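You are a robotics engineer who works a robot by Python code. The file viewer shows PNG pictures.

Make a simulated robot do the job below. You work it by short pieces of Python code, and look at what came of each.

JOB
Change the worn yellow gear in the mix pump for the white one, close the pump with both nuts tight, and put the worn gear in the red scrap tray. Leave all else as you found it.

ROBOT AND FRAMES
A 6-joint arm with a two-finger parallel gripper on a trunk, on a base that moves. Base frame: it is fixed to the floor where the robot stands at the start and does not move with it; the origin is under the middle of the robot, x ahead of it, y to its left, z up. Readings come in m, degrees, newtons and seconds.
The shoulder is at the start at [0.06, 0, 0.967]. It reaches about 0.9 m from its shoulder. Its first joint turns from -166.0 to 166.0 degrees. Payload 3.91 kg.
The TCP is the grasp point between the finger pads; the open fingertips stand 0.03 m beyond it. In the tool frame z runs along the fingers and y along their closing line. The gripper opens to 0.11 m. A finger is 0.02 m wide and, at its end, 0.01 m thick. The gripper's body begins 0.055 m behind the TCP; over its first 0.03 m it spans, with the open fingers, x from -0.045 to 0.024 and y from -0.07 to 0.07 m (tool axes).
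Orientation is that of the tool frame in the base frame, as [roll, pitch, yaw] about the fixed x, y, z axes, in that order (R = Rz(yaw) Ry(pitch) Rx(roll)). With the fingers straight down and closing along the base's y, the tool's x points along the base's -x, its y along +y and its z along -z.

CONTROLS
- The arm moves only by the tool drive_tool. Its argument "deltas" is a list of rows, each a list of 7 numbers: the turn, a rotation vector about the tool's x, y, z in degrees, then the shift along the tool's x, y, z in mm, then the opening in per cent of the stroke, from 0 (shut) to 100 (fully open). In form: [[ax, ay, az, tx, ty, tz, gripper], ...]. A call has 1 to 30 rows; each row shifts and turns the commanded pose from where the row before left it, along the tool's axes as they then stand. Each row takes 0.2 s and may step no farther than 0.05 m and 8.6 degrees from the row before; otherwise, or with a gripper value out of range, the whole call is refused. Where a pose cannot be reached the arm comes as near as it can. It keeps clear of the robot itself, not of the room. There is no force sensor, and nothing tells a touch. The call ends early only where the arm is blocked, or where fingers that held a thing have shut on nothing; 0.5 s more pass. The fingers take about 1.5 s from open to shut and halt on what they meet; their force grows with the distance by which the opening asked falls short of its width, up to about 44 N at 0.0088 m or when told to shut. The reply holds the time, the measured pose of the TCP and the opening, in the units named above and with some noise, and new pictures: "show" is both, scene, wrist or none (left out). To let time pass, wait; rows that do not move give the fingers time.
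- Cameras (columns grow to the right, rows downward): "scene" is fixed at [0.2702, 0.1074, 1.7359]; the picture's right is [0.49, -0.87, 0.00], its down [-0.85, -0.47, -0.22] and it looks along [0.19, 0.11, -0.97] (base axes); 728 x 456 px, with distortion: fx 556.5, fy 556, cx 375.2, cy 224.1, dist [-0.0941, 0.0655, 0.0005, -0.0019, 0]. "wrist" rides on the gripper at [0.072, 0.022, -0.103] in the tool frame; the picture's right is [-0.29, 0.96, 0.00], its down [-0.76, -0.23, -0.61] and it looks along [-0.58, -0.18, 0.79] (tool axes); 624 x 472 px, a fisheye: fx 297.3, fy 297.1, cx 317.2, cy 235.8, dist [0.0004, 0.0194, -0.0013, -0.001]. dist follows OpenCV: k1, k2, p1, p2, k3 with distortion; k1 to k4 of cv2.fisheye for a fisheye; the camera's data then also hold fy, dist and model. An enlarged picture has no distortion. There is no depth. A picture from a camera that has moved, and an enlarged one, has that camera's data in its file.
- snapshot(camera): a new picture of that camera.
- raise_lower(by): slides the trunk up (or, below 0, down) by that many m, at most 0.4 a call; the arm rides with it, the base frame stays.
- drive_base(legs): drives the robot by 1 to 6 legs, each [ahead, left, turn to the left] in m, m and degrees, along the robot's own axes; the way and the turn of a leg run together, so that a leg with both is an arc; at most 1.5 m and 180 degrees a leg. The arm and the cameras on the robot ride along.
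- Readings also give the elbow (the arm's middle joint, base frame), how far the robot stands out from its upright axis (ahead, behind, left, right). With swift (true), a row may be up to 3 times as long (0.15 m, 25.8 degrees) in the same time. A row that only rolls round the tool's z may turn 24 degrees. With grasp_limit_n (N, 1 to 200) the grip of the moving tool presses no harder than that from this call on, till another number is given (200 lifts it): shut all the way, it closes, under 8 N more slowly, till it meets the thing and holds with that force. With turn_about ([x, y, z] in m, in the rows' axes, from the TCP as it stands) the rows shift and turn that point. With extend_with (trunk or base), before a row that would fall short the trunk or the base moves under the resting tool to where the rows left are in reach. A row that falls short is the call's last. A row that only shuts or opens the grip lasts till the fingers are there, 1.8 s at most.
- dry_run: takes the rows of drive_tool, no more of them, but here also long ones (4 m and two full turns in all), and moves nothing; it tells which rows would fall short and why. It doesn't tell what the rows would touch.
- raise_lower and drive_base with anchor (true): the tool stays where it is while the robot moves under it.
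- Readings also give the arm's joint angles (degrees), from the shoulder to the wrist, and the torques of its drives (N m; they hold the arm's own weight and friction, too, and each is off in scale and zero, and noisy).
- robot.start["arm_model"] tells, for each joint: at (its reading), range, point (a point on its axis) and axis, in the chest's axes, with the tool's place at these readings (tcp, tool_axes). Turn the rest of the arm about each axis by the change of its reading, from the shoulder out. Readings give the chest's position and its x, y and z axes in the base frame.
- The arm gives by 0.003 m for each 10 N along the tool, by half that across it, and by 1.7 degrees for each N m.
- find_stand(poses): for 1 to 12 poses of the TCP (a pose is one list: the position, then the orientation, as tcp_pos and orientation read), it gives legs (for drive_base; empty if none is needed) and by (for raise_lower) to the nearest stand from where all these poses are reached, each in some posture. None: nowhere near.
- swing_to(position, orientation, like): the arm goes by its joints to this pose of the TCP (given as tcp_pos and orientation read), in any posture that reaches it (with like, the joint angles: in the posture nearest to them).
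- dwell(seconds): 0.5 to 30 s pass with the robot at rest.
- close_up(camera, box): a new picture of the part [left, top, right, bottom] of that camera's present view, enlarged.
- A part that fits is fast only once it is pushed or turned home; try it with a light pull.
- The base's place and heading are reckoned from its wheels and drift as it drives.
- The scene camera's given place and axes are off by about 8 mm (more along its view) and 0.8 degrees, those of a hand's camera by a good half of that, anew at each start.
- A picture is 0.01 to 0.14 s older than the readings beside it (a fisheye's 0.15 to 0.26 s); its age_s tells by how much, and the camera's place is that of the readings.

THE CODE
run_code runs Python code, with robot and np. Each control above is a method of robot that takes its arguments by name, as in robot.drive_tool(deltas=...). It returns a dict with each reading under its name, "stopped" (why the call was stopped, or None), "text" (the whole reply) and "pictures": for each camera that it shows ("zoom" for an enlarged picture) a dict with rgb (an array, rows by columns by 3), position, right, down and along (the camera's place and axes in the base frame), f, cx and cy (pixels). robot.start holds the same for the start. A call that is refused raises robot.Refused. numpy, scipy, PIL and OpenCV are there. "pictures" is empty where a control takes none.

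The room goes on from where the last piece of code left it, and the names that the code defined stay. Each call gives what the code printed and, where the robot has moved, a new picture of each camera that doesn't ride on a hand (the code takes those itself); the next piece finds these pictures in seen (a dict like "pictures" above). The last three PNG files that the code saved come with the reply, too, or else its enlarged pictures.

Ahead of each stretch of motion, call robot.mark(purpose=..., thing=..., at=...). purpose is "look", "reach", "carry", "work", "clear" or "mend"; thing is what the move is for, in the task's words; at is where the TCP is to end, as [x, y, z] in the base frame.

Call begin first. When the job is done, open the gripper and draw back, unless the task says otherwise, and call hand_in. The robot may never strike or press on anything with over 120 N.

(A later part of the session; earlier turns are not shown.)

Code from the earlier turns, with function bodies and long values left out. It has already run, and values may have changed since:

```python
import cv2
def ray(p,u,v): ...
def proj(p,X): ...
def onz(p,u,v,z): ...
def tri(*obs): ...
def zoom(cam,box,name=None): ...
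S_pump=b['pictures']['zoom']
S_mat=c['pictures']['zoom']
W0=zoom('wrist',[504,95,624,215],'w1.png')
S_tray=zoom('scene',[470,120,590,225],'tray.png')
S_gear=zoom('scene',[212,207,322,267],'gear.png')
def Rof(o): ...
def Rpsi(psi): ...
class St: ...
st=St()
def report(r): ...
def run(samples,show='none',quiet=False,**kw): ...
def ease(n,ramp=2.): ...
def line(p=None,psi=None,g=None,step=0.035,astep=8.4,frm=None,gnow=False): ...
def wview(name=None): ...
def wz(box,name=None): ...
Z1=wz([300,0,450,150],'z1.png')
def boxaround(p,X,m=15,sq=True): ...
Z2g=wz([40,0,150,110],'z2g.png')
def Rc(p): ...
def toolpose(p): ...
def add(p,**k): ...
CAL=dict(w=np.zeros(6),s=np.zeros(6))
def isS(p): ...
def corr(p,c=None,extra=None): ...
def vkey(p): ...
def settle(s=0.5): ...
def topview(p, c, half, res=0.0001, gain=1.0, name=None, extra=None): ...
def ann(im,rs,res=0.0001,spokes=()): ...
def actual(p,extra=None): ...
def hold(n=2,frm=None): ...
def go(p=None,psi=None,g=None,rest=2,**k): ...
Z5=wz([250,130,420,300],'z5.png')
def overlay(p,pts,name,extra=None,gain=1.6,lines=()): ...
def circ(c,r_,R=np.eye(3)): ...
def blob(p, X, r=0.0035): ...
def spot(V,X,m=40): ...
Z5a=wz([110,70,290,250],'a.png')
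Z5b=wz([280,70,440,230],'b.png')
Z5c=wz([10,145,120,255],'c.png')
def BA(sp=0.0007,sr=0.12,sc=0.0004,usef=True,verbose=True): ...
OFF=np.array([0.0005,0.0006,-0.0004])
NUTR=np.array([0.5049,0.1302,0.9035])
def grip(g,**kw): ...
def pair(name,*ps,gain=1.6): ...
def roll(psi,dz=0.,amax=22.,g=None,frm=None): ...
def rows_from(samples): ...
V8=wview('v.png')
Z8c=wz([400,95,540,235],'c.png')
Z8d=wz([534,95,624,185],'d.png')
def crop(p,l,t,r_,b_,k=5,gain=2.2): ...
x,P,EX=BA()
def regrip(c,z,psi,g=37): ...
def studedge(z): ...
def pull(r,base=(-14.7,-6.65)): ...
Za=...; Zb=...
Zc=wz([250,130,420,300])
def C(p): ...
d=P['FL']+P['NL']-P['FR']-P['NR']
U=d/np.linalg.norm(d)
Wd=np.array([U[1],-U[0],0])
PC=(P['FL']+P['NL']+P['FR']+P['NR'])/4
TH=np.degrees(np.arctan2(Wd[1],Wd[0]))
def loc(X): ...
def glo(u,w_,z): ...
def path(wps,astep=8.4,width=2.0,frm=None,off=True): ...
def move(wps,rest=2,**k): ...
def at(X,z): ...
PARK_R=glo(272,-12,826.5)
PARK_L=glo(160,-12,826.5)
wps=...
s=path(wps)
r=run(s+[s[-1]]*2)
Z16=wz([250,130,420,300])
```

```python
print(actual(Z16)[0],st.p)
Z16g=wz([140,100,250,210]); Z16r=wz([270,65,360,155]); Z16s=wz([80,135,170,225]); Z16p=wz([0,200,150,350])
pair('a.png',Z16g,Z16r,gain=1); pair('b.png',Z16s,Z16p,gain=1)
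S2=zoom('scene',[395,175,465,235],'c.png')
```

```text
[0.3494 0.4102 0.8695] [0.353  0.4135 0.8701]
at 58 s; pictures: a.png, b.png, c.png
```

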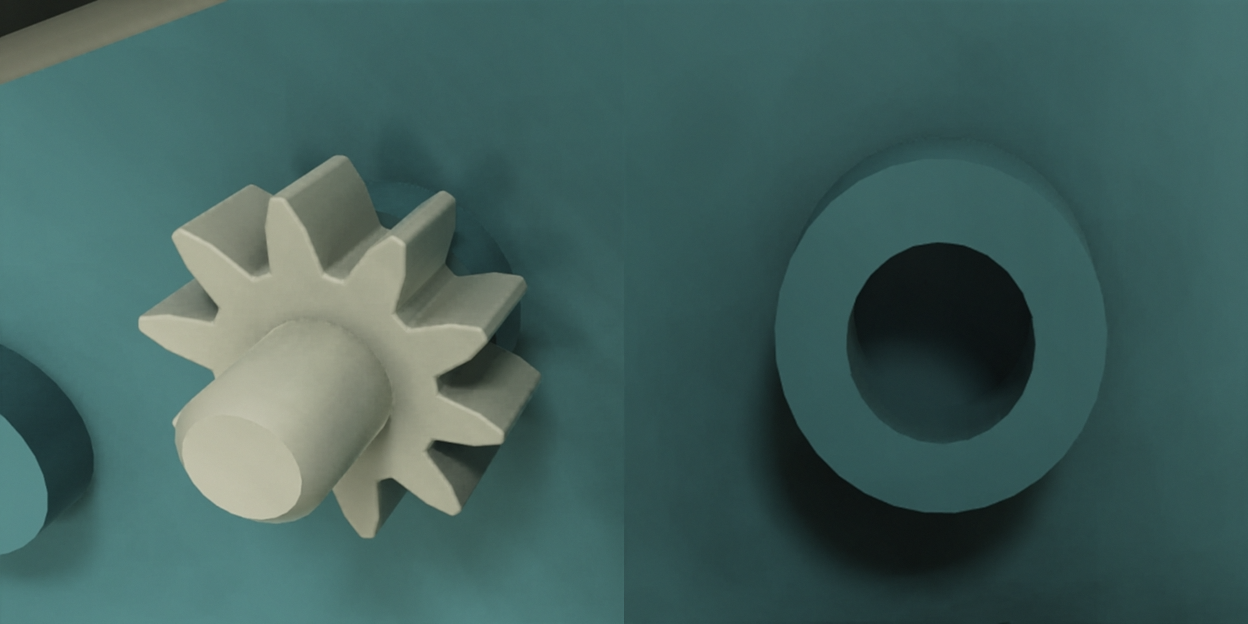

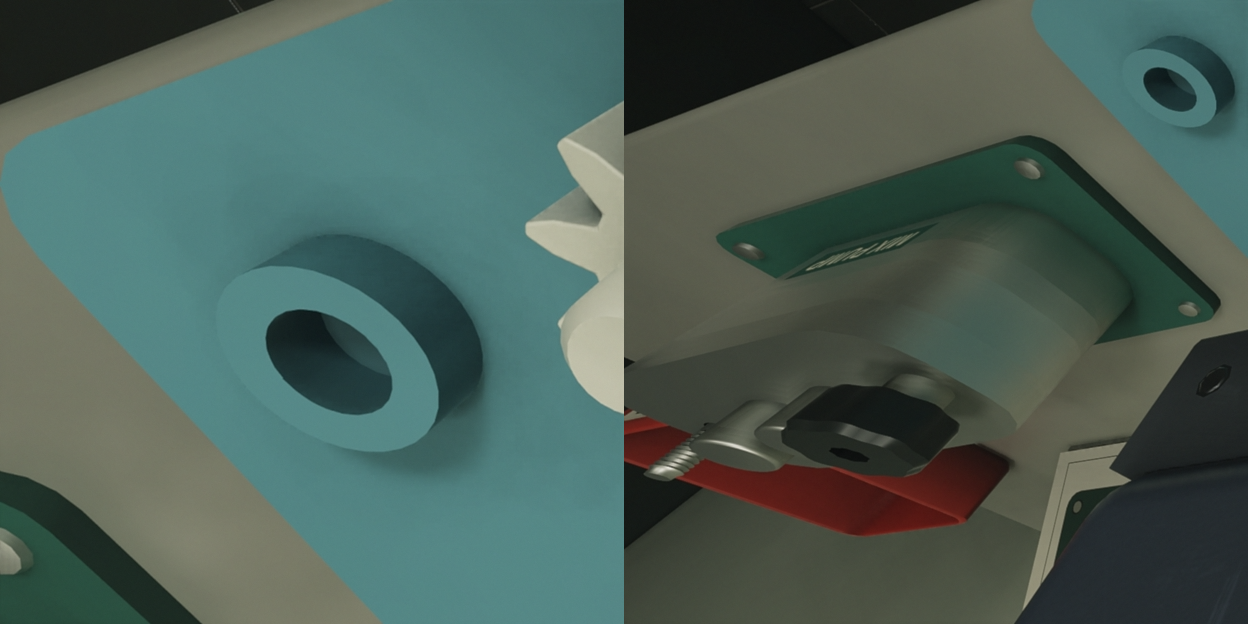

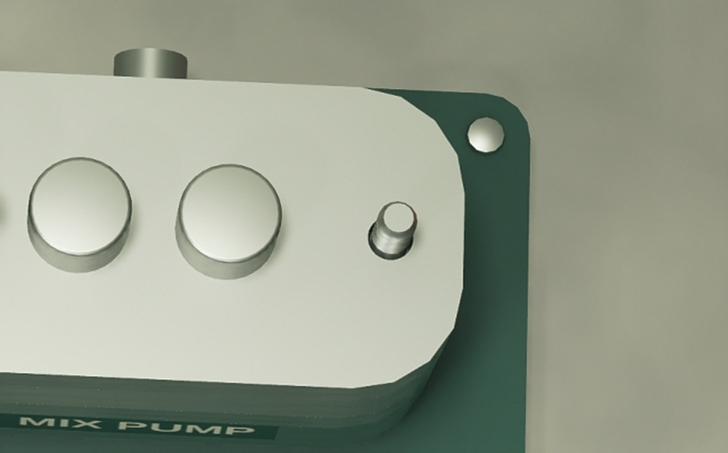

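```python
for z in (Z16g,Z16r,Z16s,Z16p): z['free']=False
def ellc(p,n,uv,r_):
    # correct ellipse centre -> projected circle centre
    q=corr(p); e=proj(q,circ(P[n],r_)); c=(e.max(0)+e.min(0))/2; return tuple(np.array(uv)-(c-proj(q,P[n])[0]))
add(Z16g,gtop=ellc(Z16g,'gtop',(242,467),0.0045)); add(Z16r,ringL=ellc(Z16r,'ringL',(941-624,342.5),0.0068)); add(Z16s,ringR=ellc(Z16s,'ringR',(329,362),0.0068))
add(Z16p,NL=(1029-624,169),FL=(1189-624,309),nutL=(849-624,455))
x,P,EX=BA(); CAL['w']=x[:6].copy();CAL['s']=x[6:12].copy()
print('studR top',tri((C(S2),397,217),(C(Z16p),659-624,476)), loc(tri((C(S2),397,217),(C(Z16p),659-624,476))[0]))
```

```text
cost 42.37422615269013 n 132
w [-2.6583  3.0762  3.1795] [ 0.     -0.3247 -0.1745] sd [0.1999 0.4169 0.7179] [0.0713 0.0687 0.0586]
s [ 2.9565  6.6794 19.2721] [0.0416 0.0798 0.1926] fing [-0.3133  0.708  -0.0715] off [ 0.5817  0.6833 -0.3834]
FL [0.4861 0.2589 0.8256] [0.36 0.38 0.82]
FR [0.5525 0.1243 0.8257] [0.37 0.36 0.82]
NL [0.4144 0.2237 0.8256] [0.36 0.38 0.82]
NR [0.4807 0.0891 0.8256] [0.36 0.36 0.82]
bossL [0.4767 0.1877 0.8965] [0.31 0.31 0.79]
bossR [0.4901 0.1605 0.8966] [0.32 0.32 0.8 ]
gtop [0.3389 0.3458 0.872 ] [0.45 0.49 0.82]
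nutL [0.4617 0.2179 0.9041] [0.32 0.33 0.79]
nutR [0.5049 0.13   0.904 ] [0.32 0.33 0.79]
ringL [0.3123 0.3997 0.8371] [0.51 0.6  0.83]
ringR [0.3653 0.292  0.8371] [0.41 0.43 0.82]
big []
[ 0.13 -0.34  0.57 -0.06  0.02 -0.09] act [ 0.3517 -0.1852  1.044 ] cmd-act [ 0.53  0.66 -0.27] rot [-0.06  0.02 -0.09]
[ 0.47 -0.28  0.62  0.   -0.03 -0.02] act [0.4643 0.0995 1.0304] cmd-act [ 0.74  0.47 -0.35] rot [-0.11  0.01  0.25]
[ 0.02  0.47 -0.09  0.07 -0.03  0.09] act [0.4968 0.1322 0.9999] cmd-act [ 0.22 -0.2   0.1 ] rot [-0.19 -0.05 -0.02]
[ 0.05 -0.06 -0.68 -0.06  0.03  0.02] act [0.504  0.1356 0.9686] cmd-act [ 0.99  1.42 -0.6 ] rot [-0.11 -0.13  0.18]
[-0.83 -0.18  0.2  -0.    0.01  0.03] act [0.5054 0.1303 0.9282] cmd-act [ 0.46  1.1  -0.81] rot [-0.26  0.19  0.21]
[ 0.23  0.27 -0.51 -0.02 -0.02 -0.11] act [0.5052 0.13   0.9288] cmd-act [ 0.25  0.83 -0.64] rot [0.14 0.04 0.1 ]
[-0.01  0.22 -0.09  0.08 -0.04  0.03] act [0.3495 0.4106 0.8695] cmd-act [3.49 2.85 0.64] rot [-0.1   0.1   0.62]
studR top (array([0.5052, 0.1303, 0.8989]), [0.0, 0.0]) [-49.    0.1 898.9]
at 58 s; pictures: none, as the robot has not moved
```

```python
st.psi+=0.45; st.p=st.p+[-0.0022,-0.0012,0]
def rows_q(samples):
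    p,psi=st.p.copy(),st.psi; rows=[]; prev=getattr(st,'want',None)
    for q,ps,g in samples:
        R=Rpsi(psi); t=np.round(R.T@(np.array(q)-p)*1000,1)+0.; a_=round(float(ps-psi),1)
        if abs(a_)>8.6 or np.linalg.norm(np.array(q)-p)<0.00009: t=t*0+0.
        rows.append([0,0,-a_+0.,*[float(v) for v in t],round(float(np.clip(g,0,100)),1)]); p=p+R@t/1000; psi+=a_
    return rows,p,psi
def rows_from(s): return rows_q(s)[0]
def run(samples,show='none',quiet=False,**kw):
    r=None
    for i in range(0,len(samples),30):
        ch=samples[i:i+30]; rows,p,psi=rows_q(ch)
        r=robot.drive_tool(deltas=rows,show='none',**kw)
        st.p,st.psi,st.g=p,psi,ch[-1][2]; st.last=r
        if not quiet or r['stopped']: report(r)
        if r['stopped']: print(r['text']); raise RuntimeError('stopped')
    return r
s=line(st.p+[0,0,-0.0031],step=0.002); run(s+[s[-1]])
PARK_R_cmd=(st.p.copy(),st.psi)
Z17=wz([250,130,420,300])
robot.mark(purpose='clear',thing='right nut on the mat',at=list(st.p+[0,0,0.04]))
run([(st.p.copy(),st.psi,27),(st.p.copy(),st.psi,38),(st.p.copy(),st.psi,38)])
Z18=wz([250,130,420,300]); pair('a.png',Z17,Z18)
NUTL=np.array([0.4617,0.2179,0.904])
robot.mark(purpose='reach',thing='left nut of the mix pump',at=list(at(NUTL,0.928)))
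wps=[(at(st.p-OFF,0.895),None,None,0.015),(glo(235,-10,950),-25,None,0.04),(glo(75,0,962),-110,None,0.04),(at(NUTL,0.952),-131.5,None,0.03),(at(NUTL,0.9282),None,None,0.008)]
s=path(wps); print(len(s)); run(s+[s[-1]]*2)
Z19=wz([250,130,420,300]); V19=wview('v.png')
t,R=actual(Z19); print(t)
pair('b.png',overlay(Z19,[t+R@[0,0,0.9282-0.904]],None),Z5)
```

```text
t 58.6 tcp [0.3507, 0.4115, 0.8673] err mm [-0.1 -0.8  0.3] rot err [-0.   -0.    0.13] w 0.0289 j [-54.7, 41.9, 0.0, 76.2, 0.1, 62.0, 27.9] tq [-0.53, -17.28, -0.1, -5.91, 0.03, 0.0, -0.05] 
t 59.4 tcp [0.3515, 0.4119, 0.8679] err mm [ 0.7 -0.4  0.9] rot err [-0.13  0.04  0.13] w 0.0415 j [-54.7, 42.0, 0.0, 76.0, 0.0, 62.2, 27.8] tq [-0.16, -16.87, 0.1, -6.07, -0.02, 0.02, 0.02] 
26
t 65.1 tcp [0.4614, 0.2189, 0.9289] err mm [-0.8  0.4  1.1] rot err [-0.   -0.   -0.07] w 0.0415 j [-28.4, 30.8, 0.0, 82.6, 0.0, 66.7, 160.0] tq [-0.19, -14.44, -0.16, -6.58, -0.05, 0.04, -0.03] 
[0.463  0.2183 0.928 ]
at 65 s; pictures: scene, a.png, v.png, b.png
```

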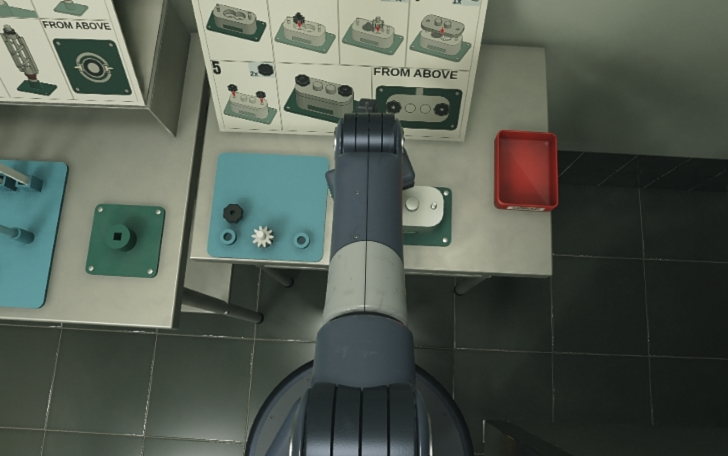

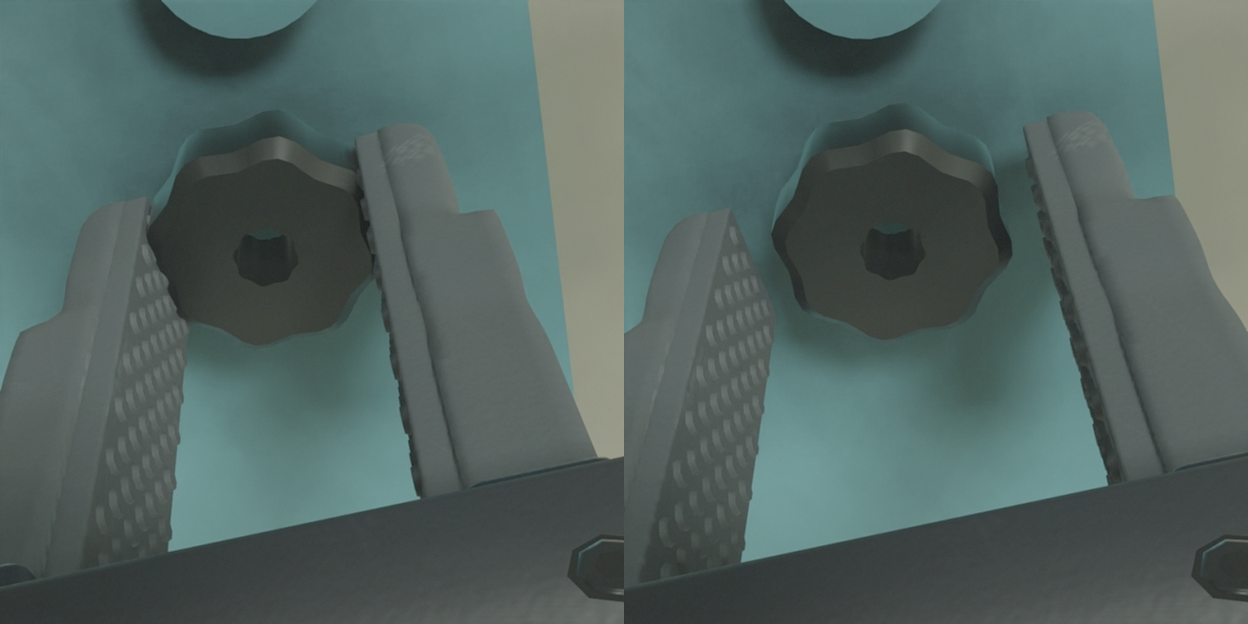

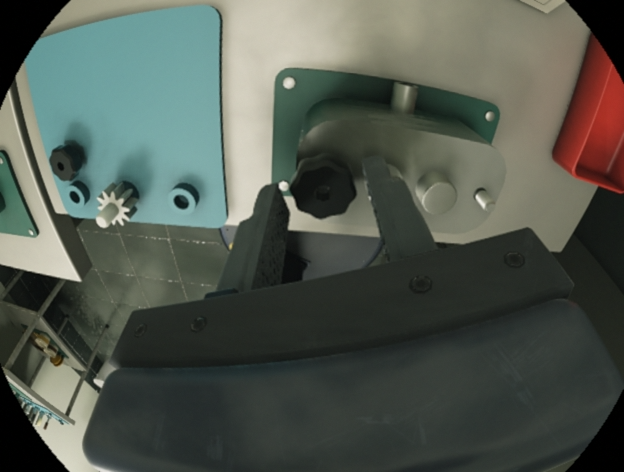

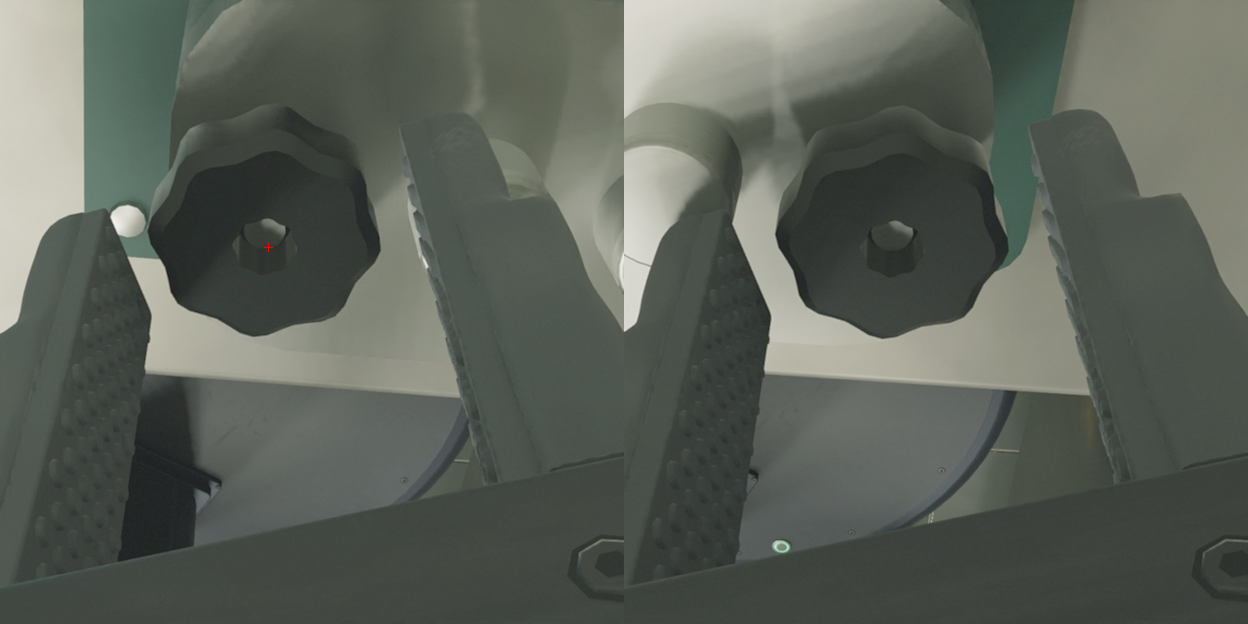

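```python
Z19a=wz([250,60,400,210]); Z19b=wz([400,100,530,230]); Z19c=wz([35,125,145,235]); S3=zoom('scene',[205,195,295,255])
pair('a.png',Z19b,Z19c,gain=1.3)
robot.mark(purpose='work',thing='left nut: unscrew',at=list(at(NUTL,0.932)))
NUTLc=NUTL+Rpsi(st.psi)@[0,-0.0003,0]
run([(at(NUTLc,0.9280)+OFF,st.psi,34),(at(NUTLc,0.9280)+OFF,st.psi,0)])
Za=wz([250,130,420,300])
s=[(st.p.copy(),st.psi+a_,0) for a_ in (3,9,17)]; s+=roll(183.5,0.0013,frm=s[-1]); r=run(s+[s[-1]]); print(pull(r))
Zb=wz([250,130,420,300]); pair('b.png',Za,Zb)
pair('c.png',*[crop(z,228,205,308,285,gain=2.5) for z in (Za,Zb)])
```

```text
t 66.1 tcp [0.4623, 0.2191, 0.9298] err mm [0.3 0.4 2.2] rot err [-0.07  0.07 -0.07] w 0.0291 j [-28.5, 30.8, 0.0, 82.6, -0.1, 66.7, 160.1] tq [1.05, -13.73, -0.07, -6.19, -0.4, 0.17, -0.01] 
t 70.3 tcp [0.4623, 0.2182, 0.9297] err mm [ 0.3 -0.5  0.8] rot err [0.09 0.11 0.03] w 0.0289 j [-28.4, 30.7, 0.0, 82.5, 0.2, 66.9, -155.1] tq [0.68, -14.5, 0.03, -6.3, -0.51, 0.13, -0.03] 
-0.6531830238726786
at 70 s; pictures: scene, a.png, b.png, c.png
```

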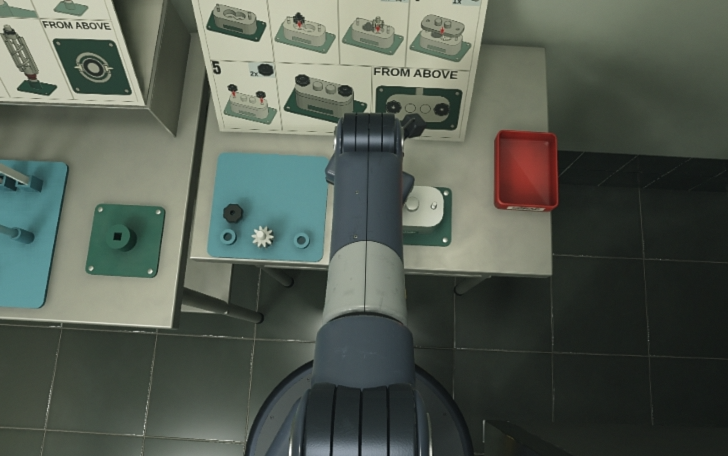

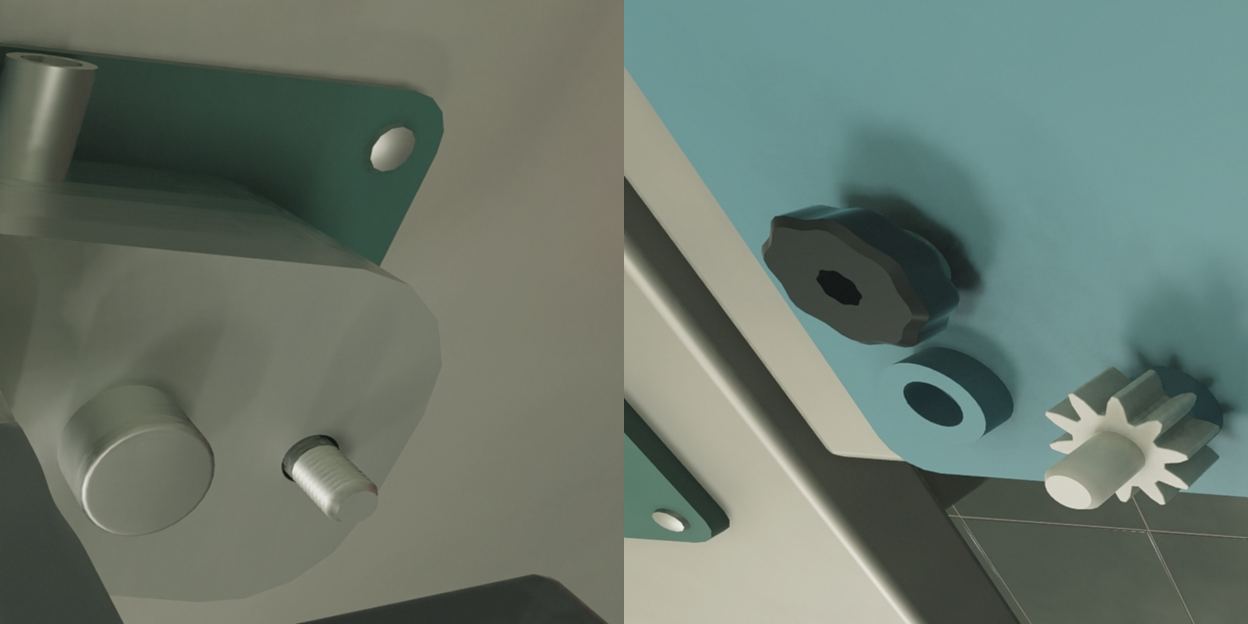

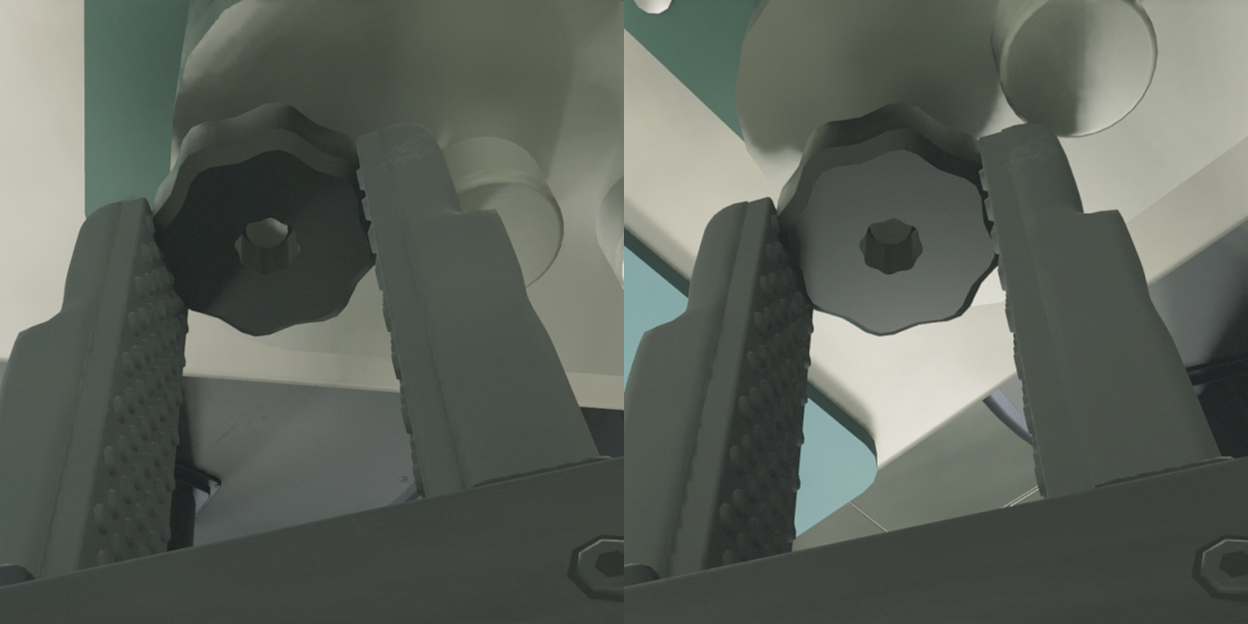

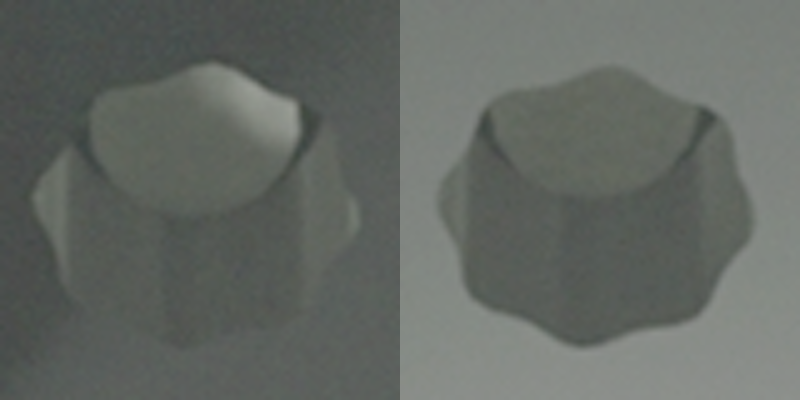

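```python
for k in range(3):
    s=regrip(NUTLc,0.9282,-131.5); r0=run(s)
    assert 0.027<r0['grip_width']<0.032
    s=roll(183.5,0.0015); r=run(s)
s=regrip(NUTLc,0.9282,-131.5); r0=run(s)
Za=wz([250,130,420,300])
s=roll(-131.5+225,0.004); r=run(s+[s[-1]]*2); print(pull(r0),pull(r))
Zb=wz([250,130,420,300]); pair('b.png',Za,Zb)
pair('c.png',*[crop(z,228,215,308,295,gain=3) for z in (Za,Zb)])
```

```text
t 74.9 tcp [0.462, 0.2191, 0.9282] err mm [0.  0.4 0.4] rot err [ 0.07 -0.07 -0.07] w 0.0289 j [-28.4, 30.7, 0.0, 82.7, 0.1, 66.6, 160.0] tq [1.01, -14.37, -0.02, -6.16, -0.38, -0.17, -0.1] 
t 78.7 tcp [0.4615, 0.219, 0.9288] err mm [-0.5  0.3 -0.5] rot err [ 0.09  0.21 -0.27] w 0.0288 j [-28.4, 30.7, 0.0, 82.6, 0.2, 66.8, -155.0] tq [0.96, -14.05, -0.03, -5.73, -0.54, 0.0, -0.01] 
t 83.5 tcp [0.4626, 0.2183, 0.9286] err mm [ 0.6 -0.4  0.8] rot err [-0.3   0.27  0.03] w 0.0288 j [-28.5, 30.9, 0.0, 82.4, 0.0, 66.9, 160.0] tq [0.19, -14.21, -0.21, -6.31, -0.21, -0.03, -0.03] 
t 87.3 tcp [0.4624, 0.2193, 0.9299] err mm [0.4 0.6 0.6] rot err [-0.01  0.2   0.13] w 0.0288 j [-28.4, 30.8, 0.0, 82.4, 0.2, 67.0, -155.3] tq [0.65, -15.18, -0.04, -6.38, -0.46, -0.05, 0.02] 
t 92.2 tcp [0.4607, 0.2186, 0.9288] err mm [-1.3 -0.1  1. ] rot err [-0.07  0.07 -0.07] w 0.0289 j [-28.5, 30.8, 0.0, 82.6, 0.0, 66.7, 160.2] tq [0.37, -14.53, -0.1, -6.63, -0.29, -0.05, -0.04] 
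t 96.0 tcp [0.4614, 0.2191, 0.9302] err mm [-0.6  0.4  0.9] rot err [0.19 0.11 0.23] w 0.0291 j [-28.4, 30.5, 0.0, 82.7, 0.2, 66.7, -155.4] tq [0.09, -15.01, 0.05, -5.79, -0.46, 0.52, 0.01] 
t 100.6 tcp [0.4616, 0.2192, 0.9301] err mm [-0.4  0.5  2.3] rot err [-0.13 -0.15 -0.07] w 0.0289 j [-28.5, 30.6, 0.0, 82.7, -0.1, 66.5, 160.2] tq [-0.13, -14.55, 0.02, -6.4, -0.11, 0.11, -0.02] 
t 103.7 tcp [0.4621, 0.2187, 0.9319] err mm [0.1 0.  0.1] rot err [ 0.11 -0.09  0.13] w 0.0289 j [-28.5, 30.3, 0.0, 82.5, 0.1, 67.0, -65.1] tq [-0.42, -14.69, 0.09, -6.2, -0.04, 0.14, 0.04] 
-0.47745358090185464 -0.46286472148541097
at 104 s; pictures: scene, b.png, c.png
```

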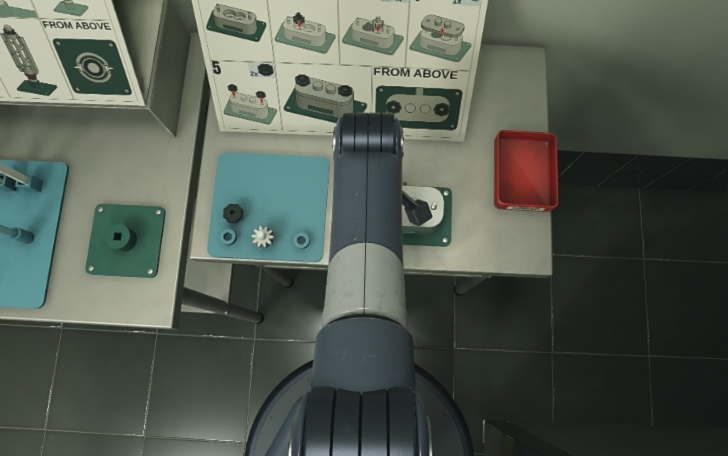

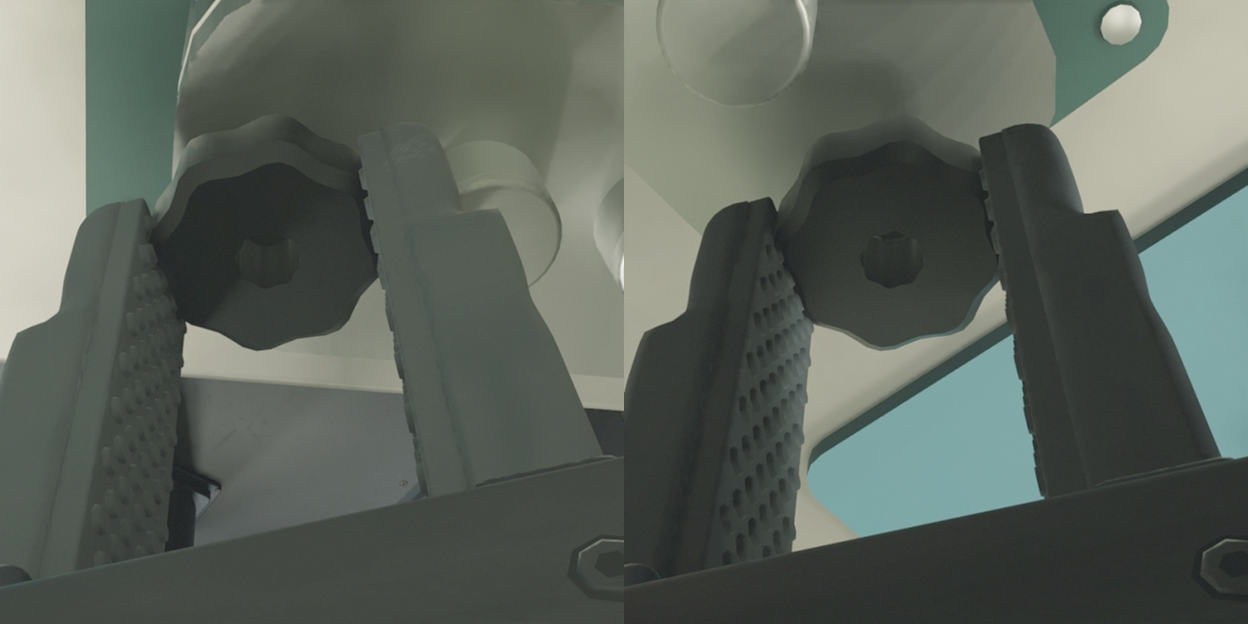

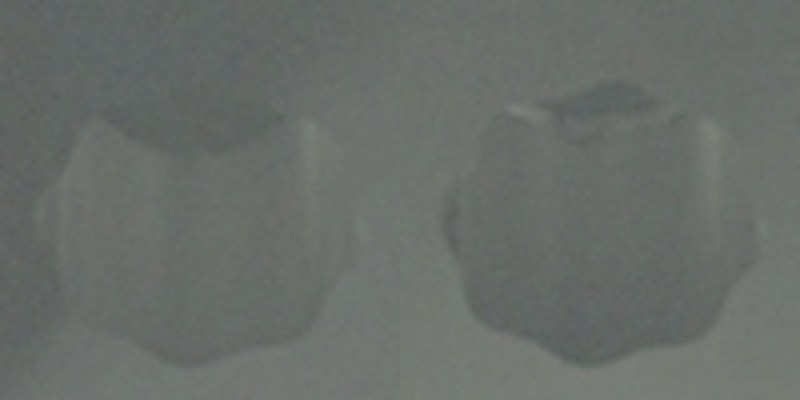

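```python
NL_grip_img=Zb
robot.mark(purpose='carry',thing='left nut to the mat',at=list(at(PARK_L,0.8655)))
wps=[(at(NUTLc,0.958),None,None,0.010),(glo(135,-10,950),45,None,0.03),(at(PARK_L,0.89),TH,None,0.025),(at(PARK_L,0.869),None,None,0.012),(at(PARK_L,0.8655),None,None,0.003)]
r=move(wps,rest=1)
PARK_L_cmd=(st.p.copy(),st.psi)
Z20=wz([250,130,420,300])
robot.mark(purpose='clear',thing='left nut on the mat',at=list(st.p+[0,0,0.04]))
run([(st.p.copy(),st.psi,27),(st.p.copy(),st.psi,38),(st.p.copy(),st.psi,38)])
Z21=wz([250,130,420,300]); pair('a.png',Z20,Z21); V21=wview('v.png')
Z21g=spot(V21,P['gtop']-[0,0,0.012],55); Z21r=spot(V21,P['ringR'],45); Z21n=spot(V21,at(PARK_R,0.845),55); Z21p=wz(boxaround(corr(V21),[P['NL'],P['FL'],at(NUTL,0.9)],25))
pair('b.png',Z21g,Z21r,gain=1);pair('c.png',Z21n,Z21p,gain=1.2)
pair('a.png',Z20,Z21)
```

```text
t 107.2 tcp [0.4003, 0.313, 0.8683] err mm [-2.2  0.   3.2] rot err [ 0.22 -0.    0.03] w 0.0289 j [-42.3, 36.6, 0.0, 85.3, 0.3, 57.9, 15.8] tq [0.13, -12.77, -0.15, -3.82, -0.17, -0.04, 0.0] 
t 108.0 tcp [0.4029, 0.313, 0.8667] err mm [0.4 0.  1.6] rot err [-0.09 -0.04  0.03] w 0.0421 j [-42.4, 37.0, 0.0, 85.3, -0.1, 57.8, 16.2] tq [0.03, -16.08, -0.14, -5.74, -0.06, 0.09, -0.02]
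at 108 s; pictures: scene, b.png, c.png, a.png
```

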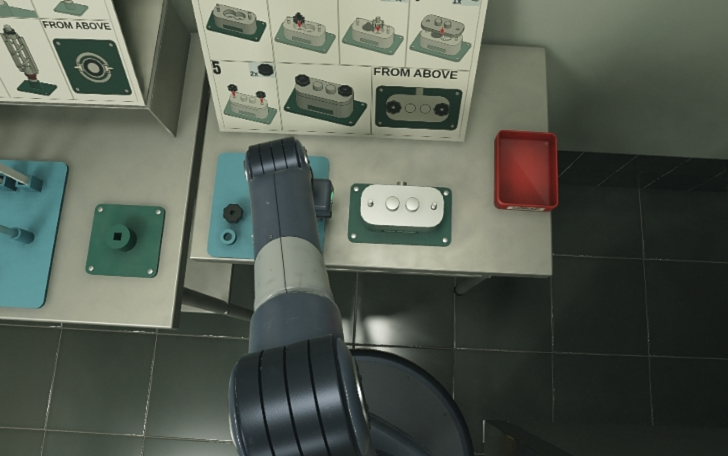

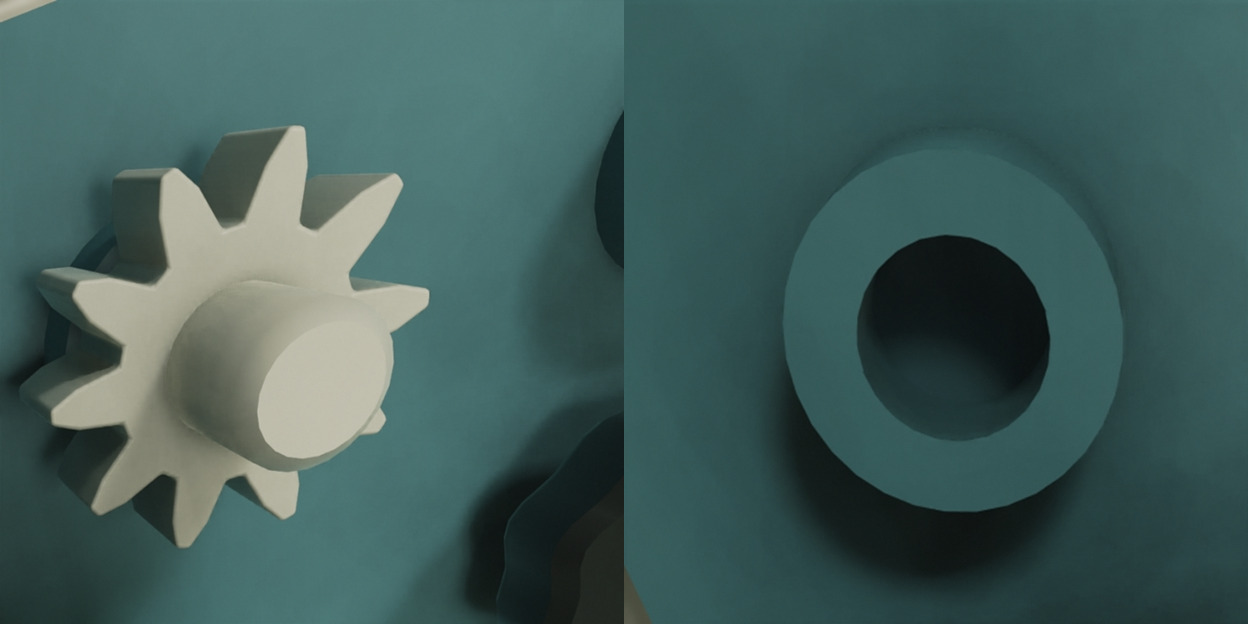

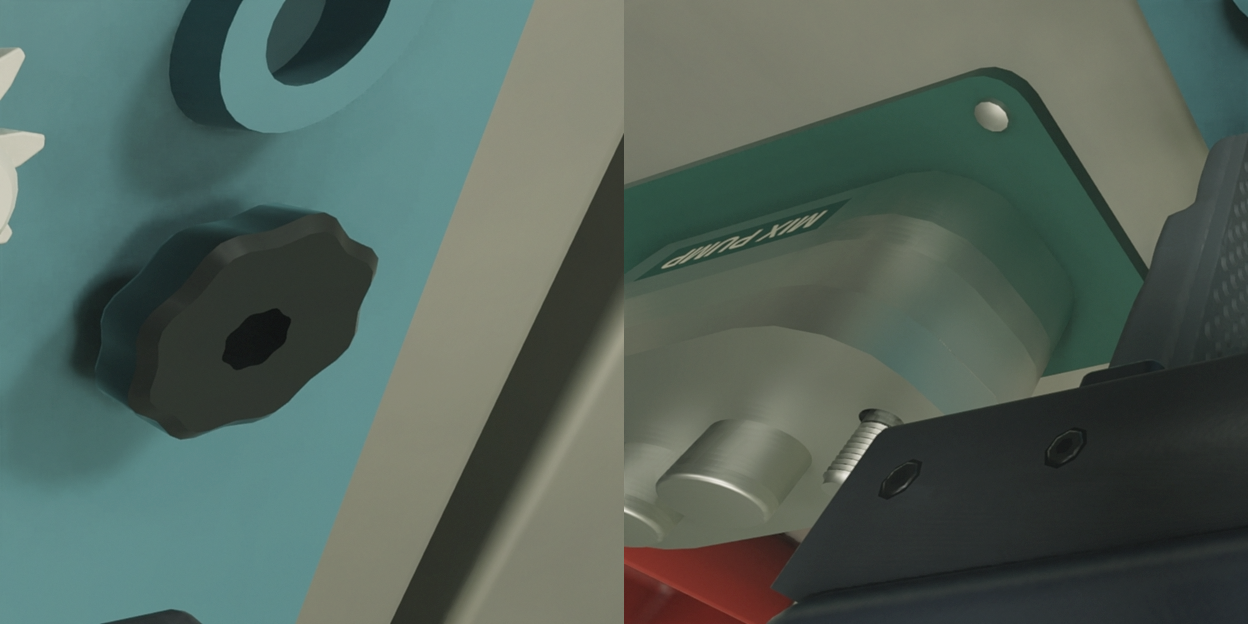

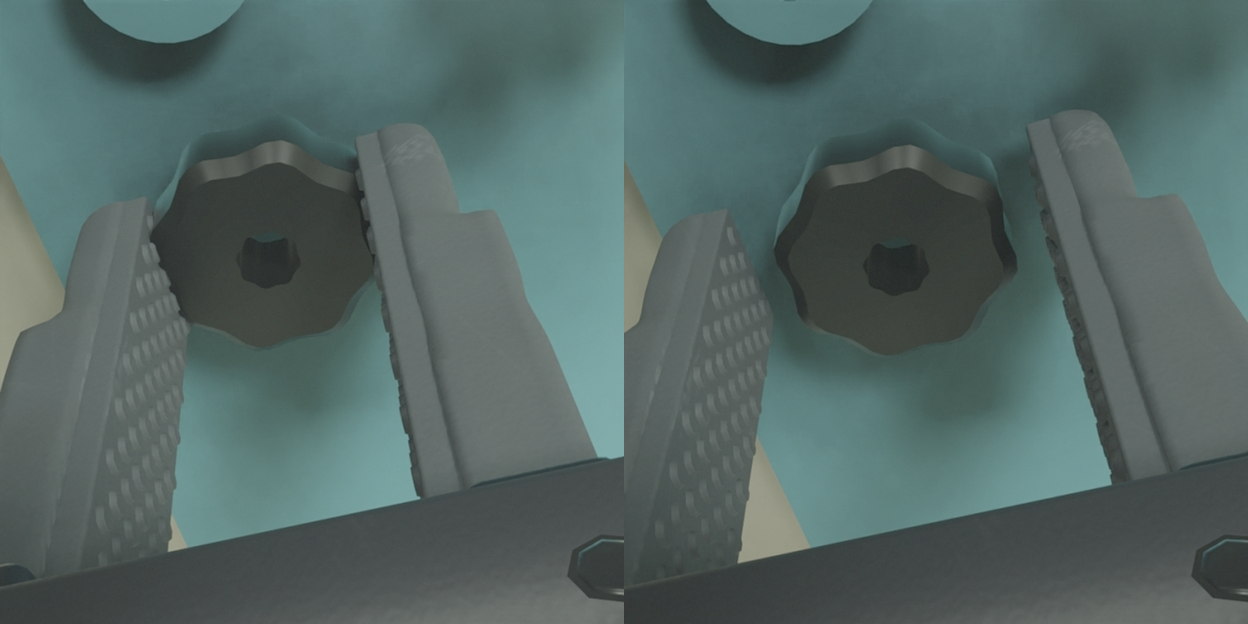

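```python
S4=zoom('scene',[350,170,455,236],'s.png')
add(Z21g,gtop=ellc(Z21g,'gtop',(323,390),0.0045)); add(Z21r,ringR=ellc(Z21r,'ringR',(953-624,337.5),0.0068)); add(Z21n,pR=(257,339)); add(Z21p,NL=(991-624,116))
add(Z19a,FL=tuple(blob(Z19a,P['FL'])+0.4)); add(Z19,NL=(128,221),nutL=(265,246.5)); add(Z19b,FR=(392.5,149),bossR=(148,484)); add(Z19c,pR=(839-624,288),ringL=(933-624,404),gtop=(1067-624,491))
add(Z18,pR=(892.5-624,251.5))
x,P,EX=BA(); CAL['w']=x[:6].copy();CAL['s']=x[6:12].copy()
def outline(z,hl=64,hw=32,r_=24):
    pts=[]
    for su,sw,a0 in ((1,1,0),(-1,1,90),(-1,-1,180),(1,-1,270)):
        for a_ in np.radians(np.linspace(a0,a0+90,5)): pts.append(glo(su*(hl-r_)+r_*np.cos(a_),sw*(hw-r_)+r_*np.sin(a_),z))
    return pts+[pts[0]]
im=overlay(Z21p,[glo(49,0,899),glo(49,0,883.8)],None,extra=EX[vkey(Z21p)],lines=[outline(883.8),outline(873.8)],gain=1.2)
g=Z21p['rgb'].astype(float); g=np.clip((g-cv2.GaussianBlur(g,(0,0),12))*5+128,0,255).astype(np.uint8)
pair('a.png',im,g)
```

```text
cost 54.220528275276024 n 164
w [-2.5991  3.205   3.2363] [ 0.0524 -0.3486 -0.1878] sd [0.1783 0.4058 0.6117] [0.063  0.0599 0.0505]
s [ 4.1553  6.0552 18.2329] [ 0.009  -0.0068  0.2094] fing [-0.3192  0.699  -0.0695] off [ 0.285   0.7496 -0.2107]
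FL [0.4862 0.2592 0.8254] [0.29 0.29 0.74]
FR [0.5526 0.1245 0.8255] [0.31 0.32 0.74]
NL [0.4145 0.2238 0.8255] [0.29 0.28 0.74]
NR [0.4808 0.0892 0.8255] [0.32 0.32 0.74]
bossL [0.4769 0.1878 0.8966] [0.26 0.26 0.73]
bossR [0.4903 0.1605 0.8966] [0.27 0.27 0.73]
gtop [0.3389 0.3463 0.8719] [0.31 0.31 0.74]
nutL [0.4619 0.218  0.904 ] [0.26 0.26 0.73]
nutR [0.505  0.1301 0.9039] [0.29 0.29 0.73]
pR [0.3488 0.4109 0.8475] [0.35 0.37 0.78]
ringL [0.3122 0.4003 0.8369] [0.37 0.38 0.75]
ringR [0.3653 0.2924 0.8369] [0.3  0.28 0.74]
big []
[ 0.31 -0.43  0.48 -0.03 -0.01 -0.07] act [ 0.3519 -0.1852  1.0439] cmd-act [ 0.29  0.67 -0.21] rot [-0.03 -0.01 -0.07]
[ 0.69 -0.32  0.53  0.01 -0.04 -0.02] act [0.4645 0.0995 1.0302] cmd-act [ 0.51  0.48 -0.24] rot [-0.1   0.    0.25]
[ 0.23  0.42 -0.1   0.09 -0.02  0.07] act [0.4969 0.1322 0.9999] cmd-act [ 0.07 -0.2   0.12] rot [-0.17 -0.04 -0.05]
[ 0.27 -0.1  -0.74 -0.04  0.06 -0.  ] act [0.5042 0.1356 0.9686] cmd-act [ 0.84  1.39 -0.57] rot [-0.09 -0.09  0.15]
[-0.62 -0.13  0.1   0.01  0.03  0.  ] act [0.5056 0.1304 0.9281] cmd-act [ 0.31  0.99 -0.72] rot [-0.25  0.21  0.19]
[ 0.45  0.31 -0.48  0.01  0.01 -0.1 ] act [0.5053 0.1301 0.9288] cmd-act [ 0.09  0.74 -0.65] rot [0.17 0.07 0.11]
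[-0.18  0.87 -0.06  0.07 -0.05 -0.  ] act [0.3493 0.4112 0.8695] cmd-act [3.65 2.26 0.61] rot [-0.11  0.1   0.59]
[-0.03 -0.17 -0.13  0.04 -0.05  0.1 ] act [0.4023 0.312  0.8647] cmd-act [0.19 0.97 0.37] rot [-0.12 -0.14  0.12]
[-0.77 -0.63  0.2   0.03 -0.03  0.02] act [0.4623 0.2177 0.9281] cmd-act [-0.09  0.73 -0.32] rot [-0.03  0.18 -0.02]
[-0.29  0.28  0.24  0.01  0.01  0.01] act [0.3506 0.4113 0.8671] cmd-act [ 0.17  1.   -0.12] rot [-0.14  0.15  0.22]
at 108 s; pictures: s.png, a.png
```

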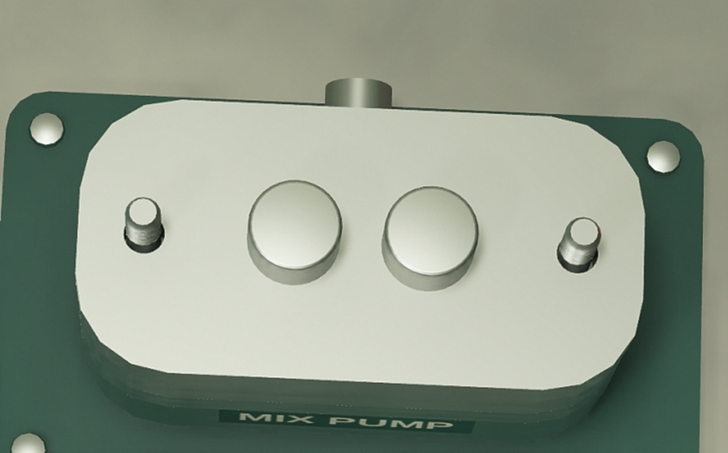

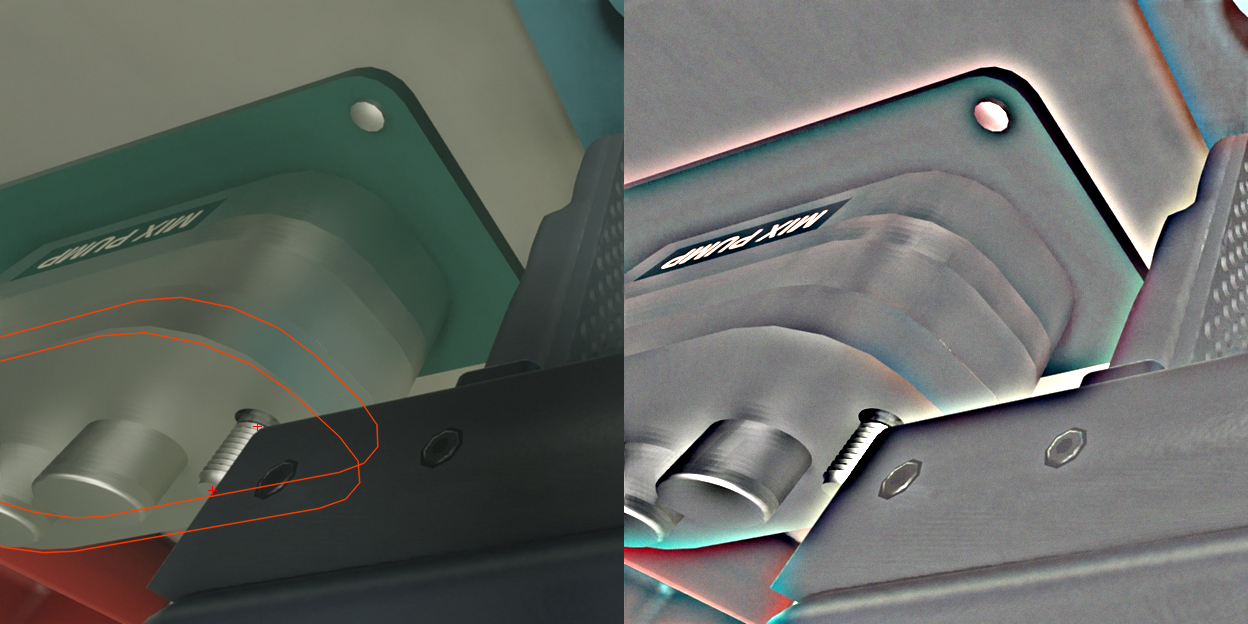

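```python
OFF=np.array([0.0002,0.0008,-0.0003])
def frame():
    global U,Wd,PC,TH
    d=P['FL']+P['NL']-P['FR']-P['NR']; d[2]=0; U=d/np.linalg.norm(d); Wd=np.array([U[1],-U[0],0]); PC=(P['FL']+P['NL']+P['FR']+P['NR'])/4; PC[2]=0
    TH=np.degrees(np.arctan2(Wd[1],Wd[0])); print('PC',PC,'TH',TH)
frame()
PSC=TH-90
robot.mark(purpose='reach',thing='cover of the mix pump',at=list(glo(0,0,903.5)))
wps=[(at(st.p-OFF,0.90),None,None,0.018),(glo(135,-10,955),5,55,0.035),(glo(20,0,958),-55,73,0.035),(glo(0,0,945),PSC,None,0.02),(glo(0,0,903.5),None,None,0.012)]
r=move(wps)
V22=wview('v.png'); Z22=wz([220,60,460,300],'a.png')
```

```text
PC [0.4835 0.1742 0.    ] TH 26.23865980624128
t 112.2 tcp [0.4837, 0.1737, 0.9044] err mm [ 0.  -1.3  1.2] rot err [-0.    0.   -0.07] w 0.0789 j [-22.2, 32.7, 0.0, 84.2, 0.1, 63.1, 86.0] tq [-0.67, -15.38, 0.0, -5.89, -0.02, 0.1, 0.04]
at 112 s; pictures: scene, v.png, a.png
```

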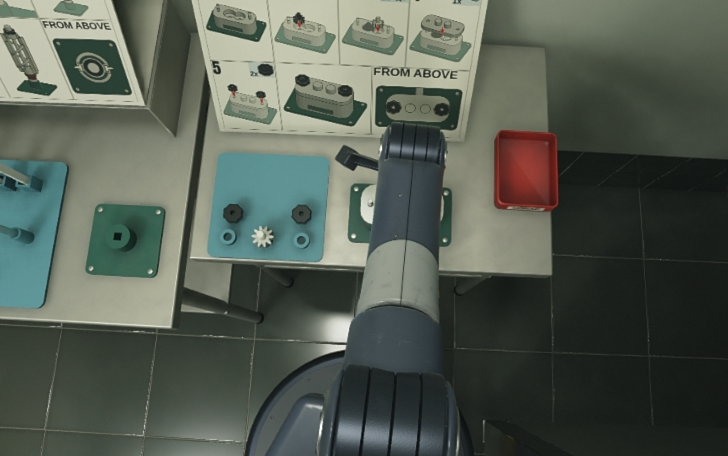

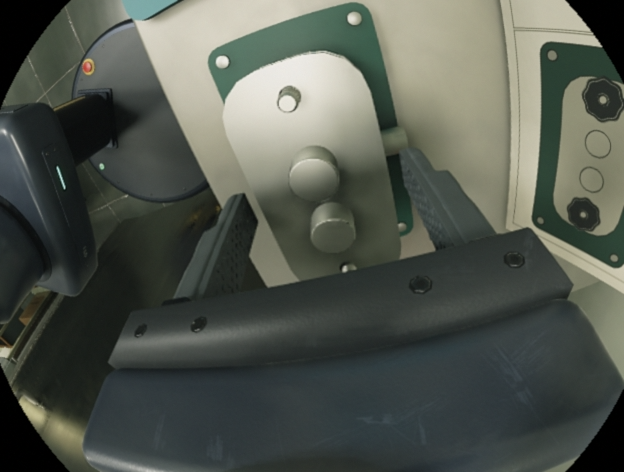

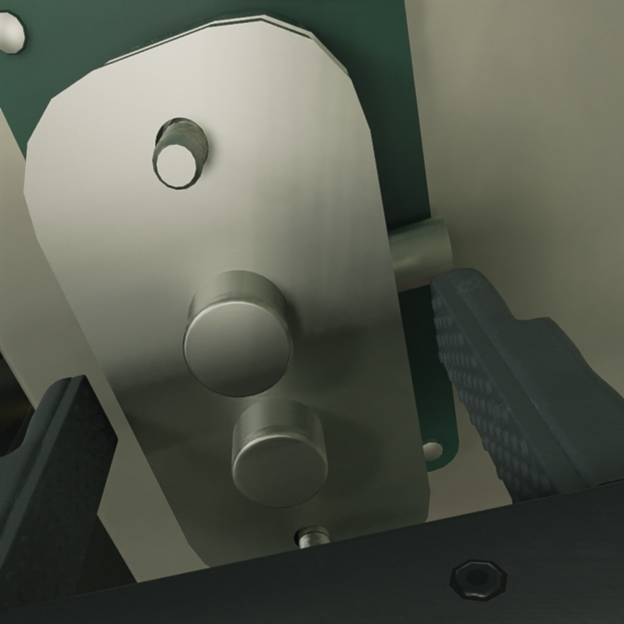

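```python
Z22a=wz([200,0,380,180])
grip(0); run(hold(1),quiet=True)
COV_cmd=(st.p.copy(),st.psi)
Z23=wz([220,60,460,300]); Z23a=wz([200,0,380,180]); Z23b=wz([305,210,415,290])
robot.mark(purpose='carry',thing='cover to the mat',at=list(glo(218,52,860)))
r=move([(glo(0,0,915),None,None,0.004),(glo(0,0,950),None,None,0.010)])
V24=wview('v.png'); Z24=wz([220,60,460,300]); Z24a=wz([200,0,380,180])
pair('a.png',Z23,Z24,gain=1.2); pair('b.png',Z23a,Z24a,gain=1.2)
```

```text
t 113.3 tcp [0.4829, 0.1741, 0.9044] err mm [-0.8 -0.9  1.2] rot err [-0.13  0.05 -0.07] w 0.0636 j [-22.3, 32.7, 0.0, 84.3, 0.0, 63.1, 86.2] tq [0.36, -15.52, -0.16, -7.14, 0.23, 0.5, -0.07] 
t 115.9 tcp [0.4826, 0.1737, 0.9503] err mm [-1.1 -1.3  0.6] rot err [-0.13  0.05 -0.07] w 0.0636 j [-22.3, 29.4, 0.0, 80.6, 0.0, 70.2, 86.2] tq [-0.6, -17.35, -0.19, -9.22, -0.02, 0.15, 0.06]
at 116 s; pictures: scene, v.png, a.png, b.png
```

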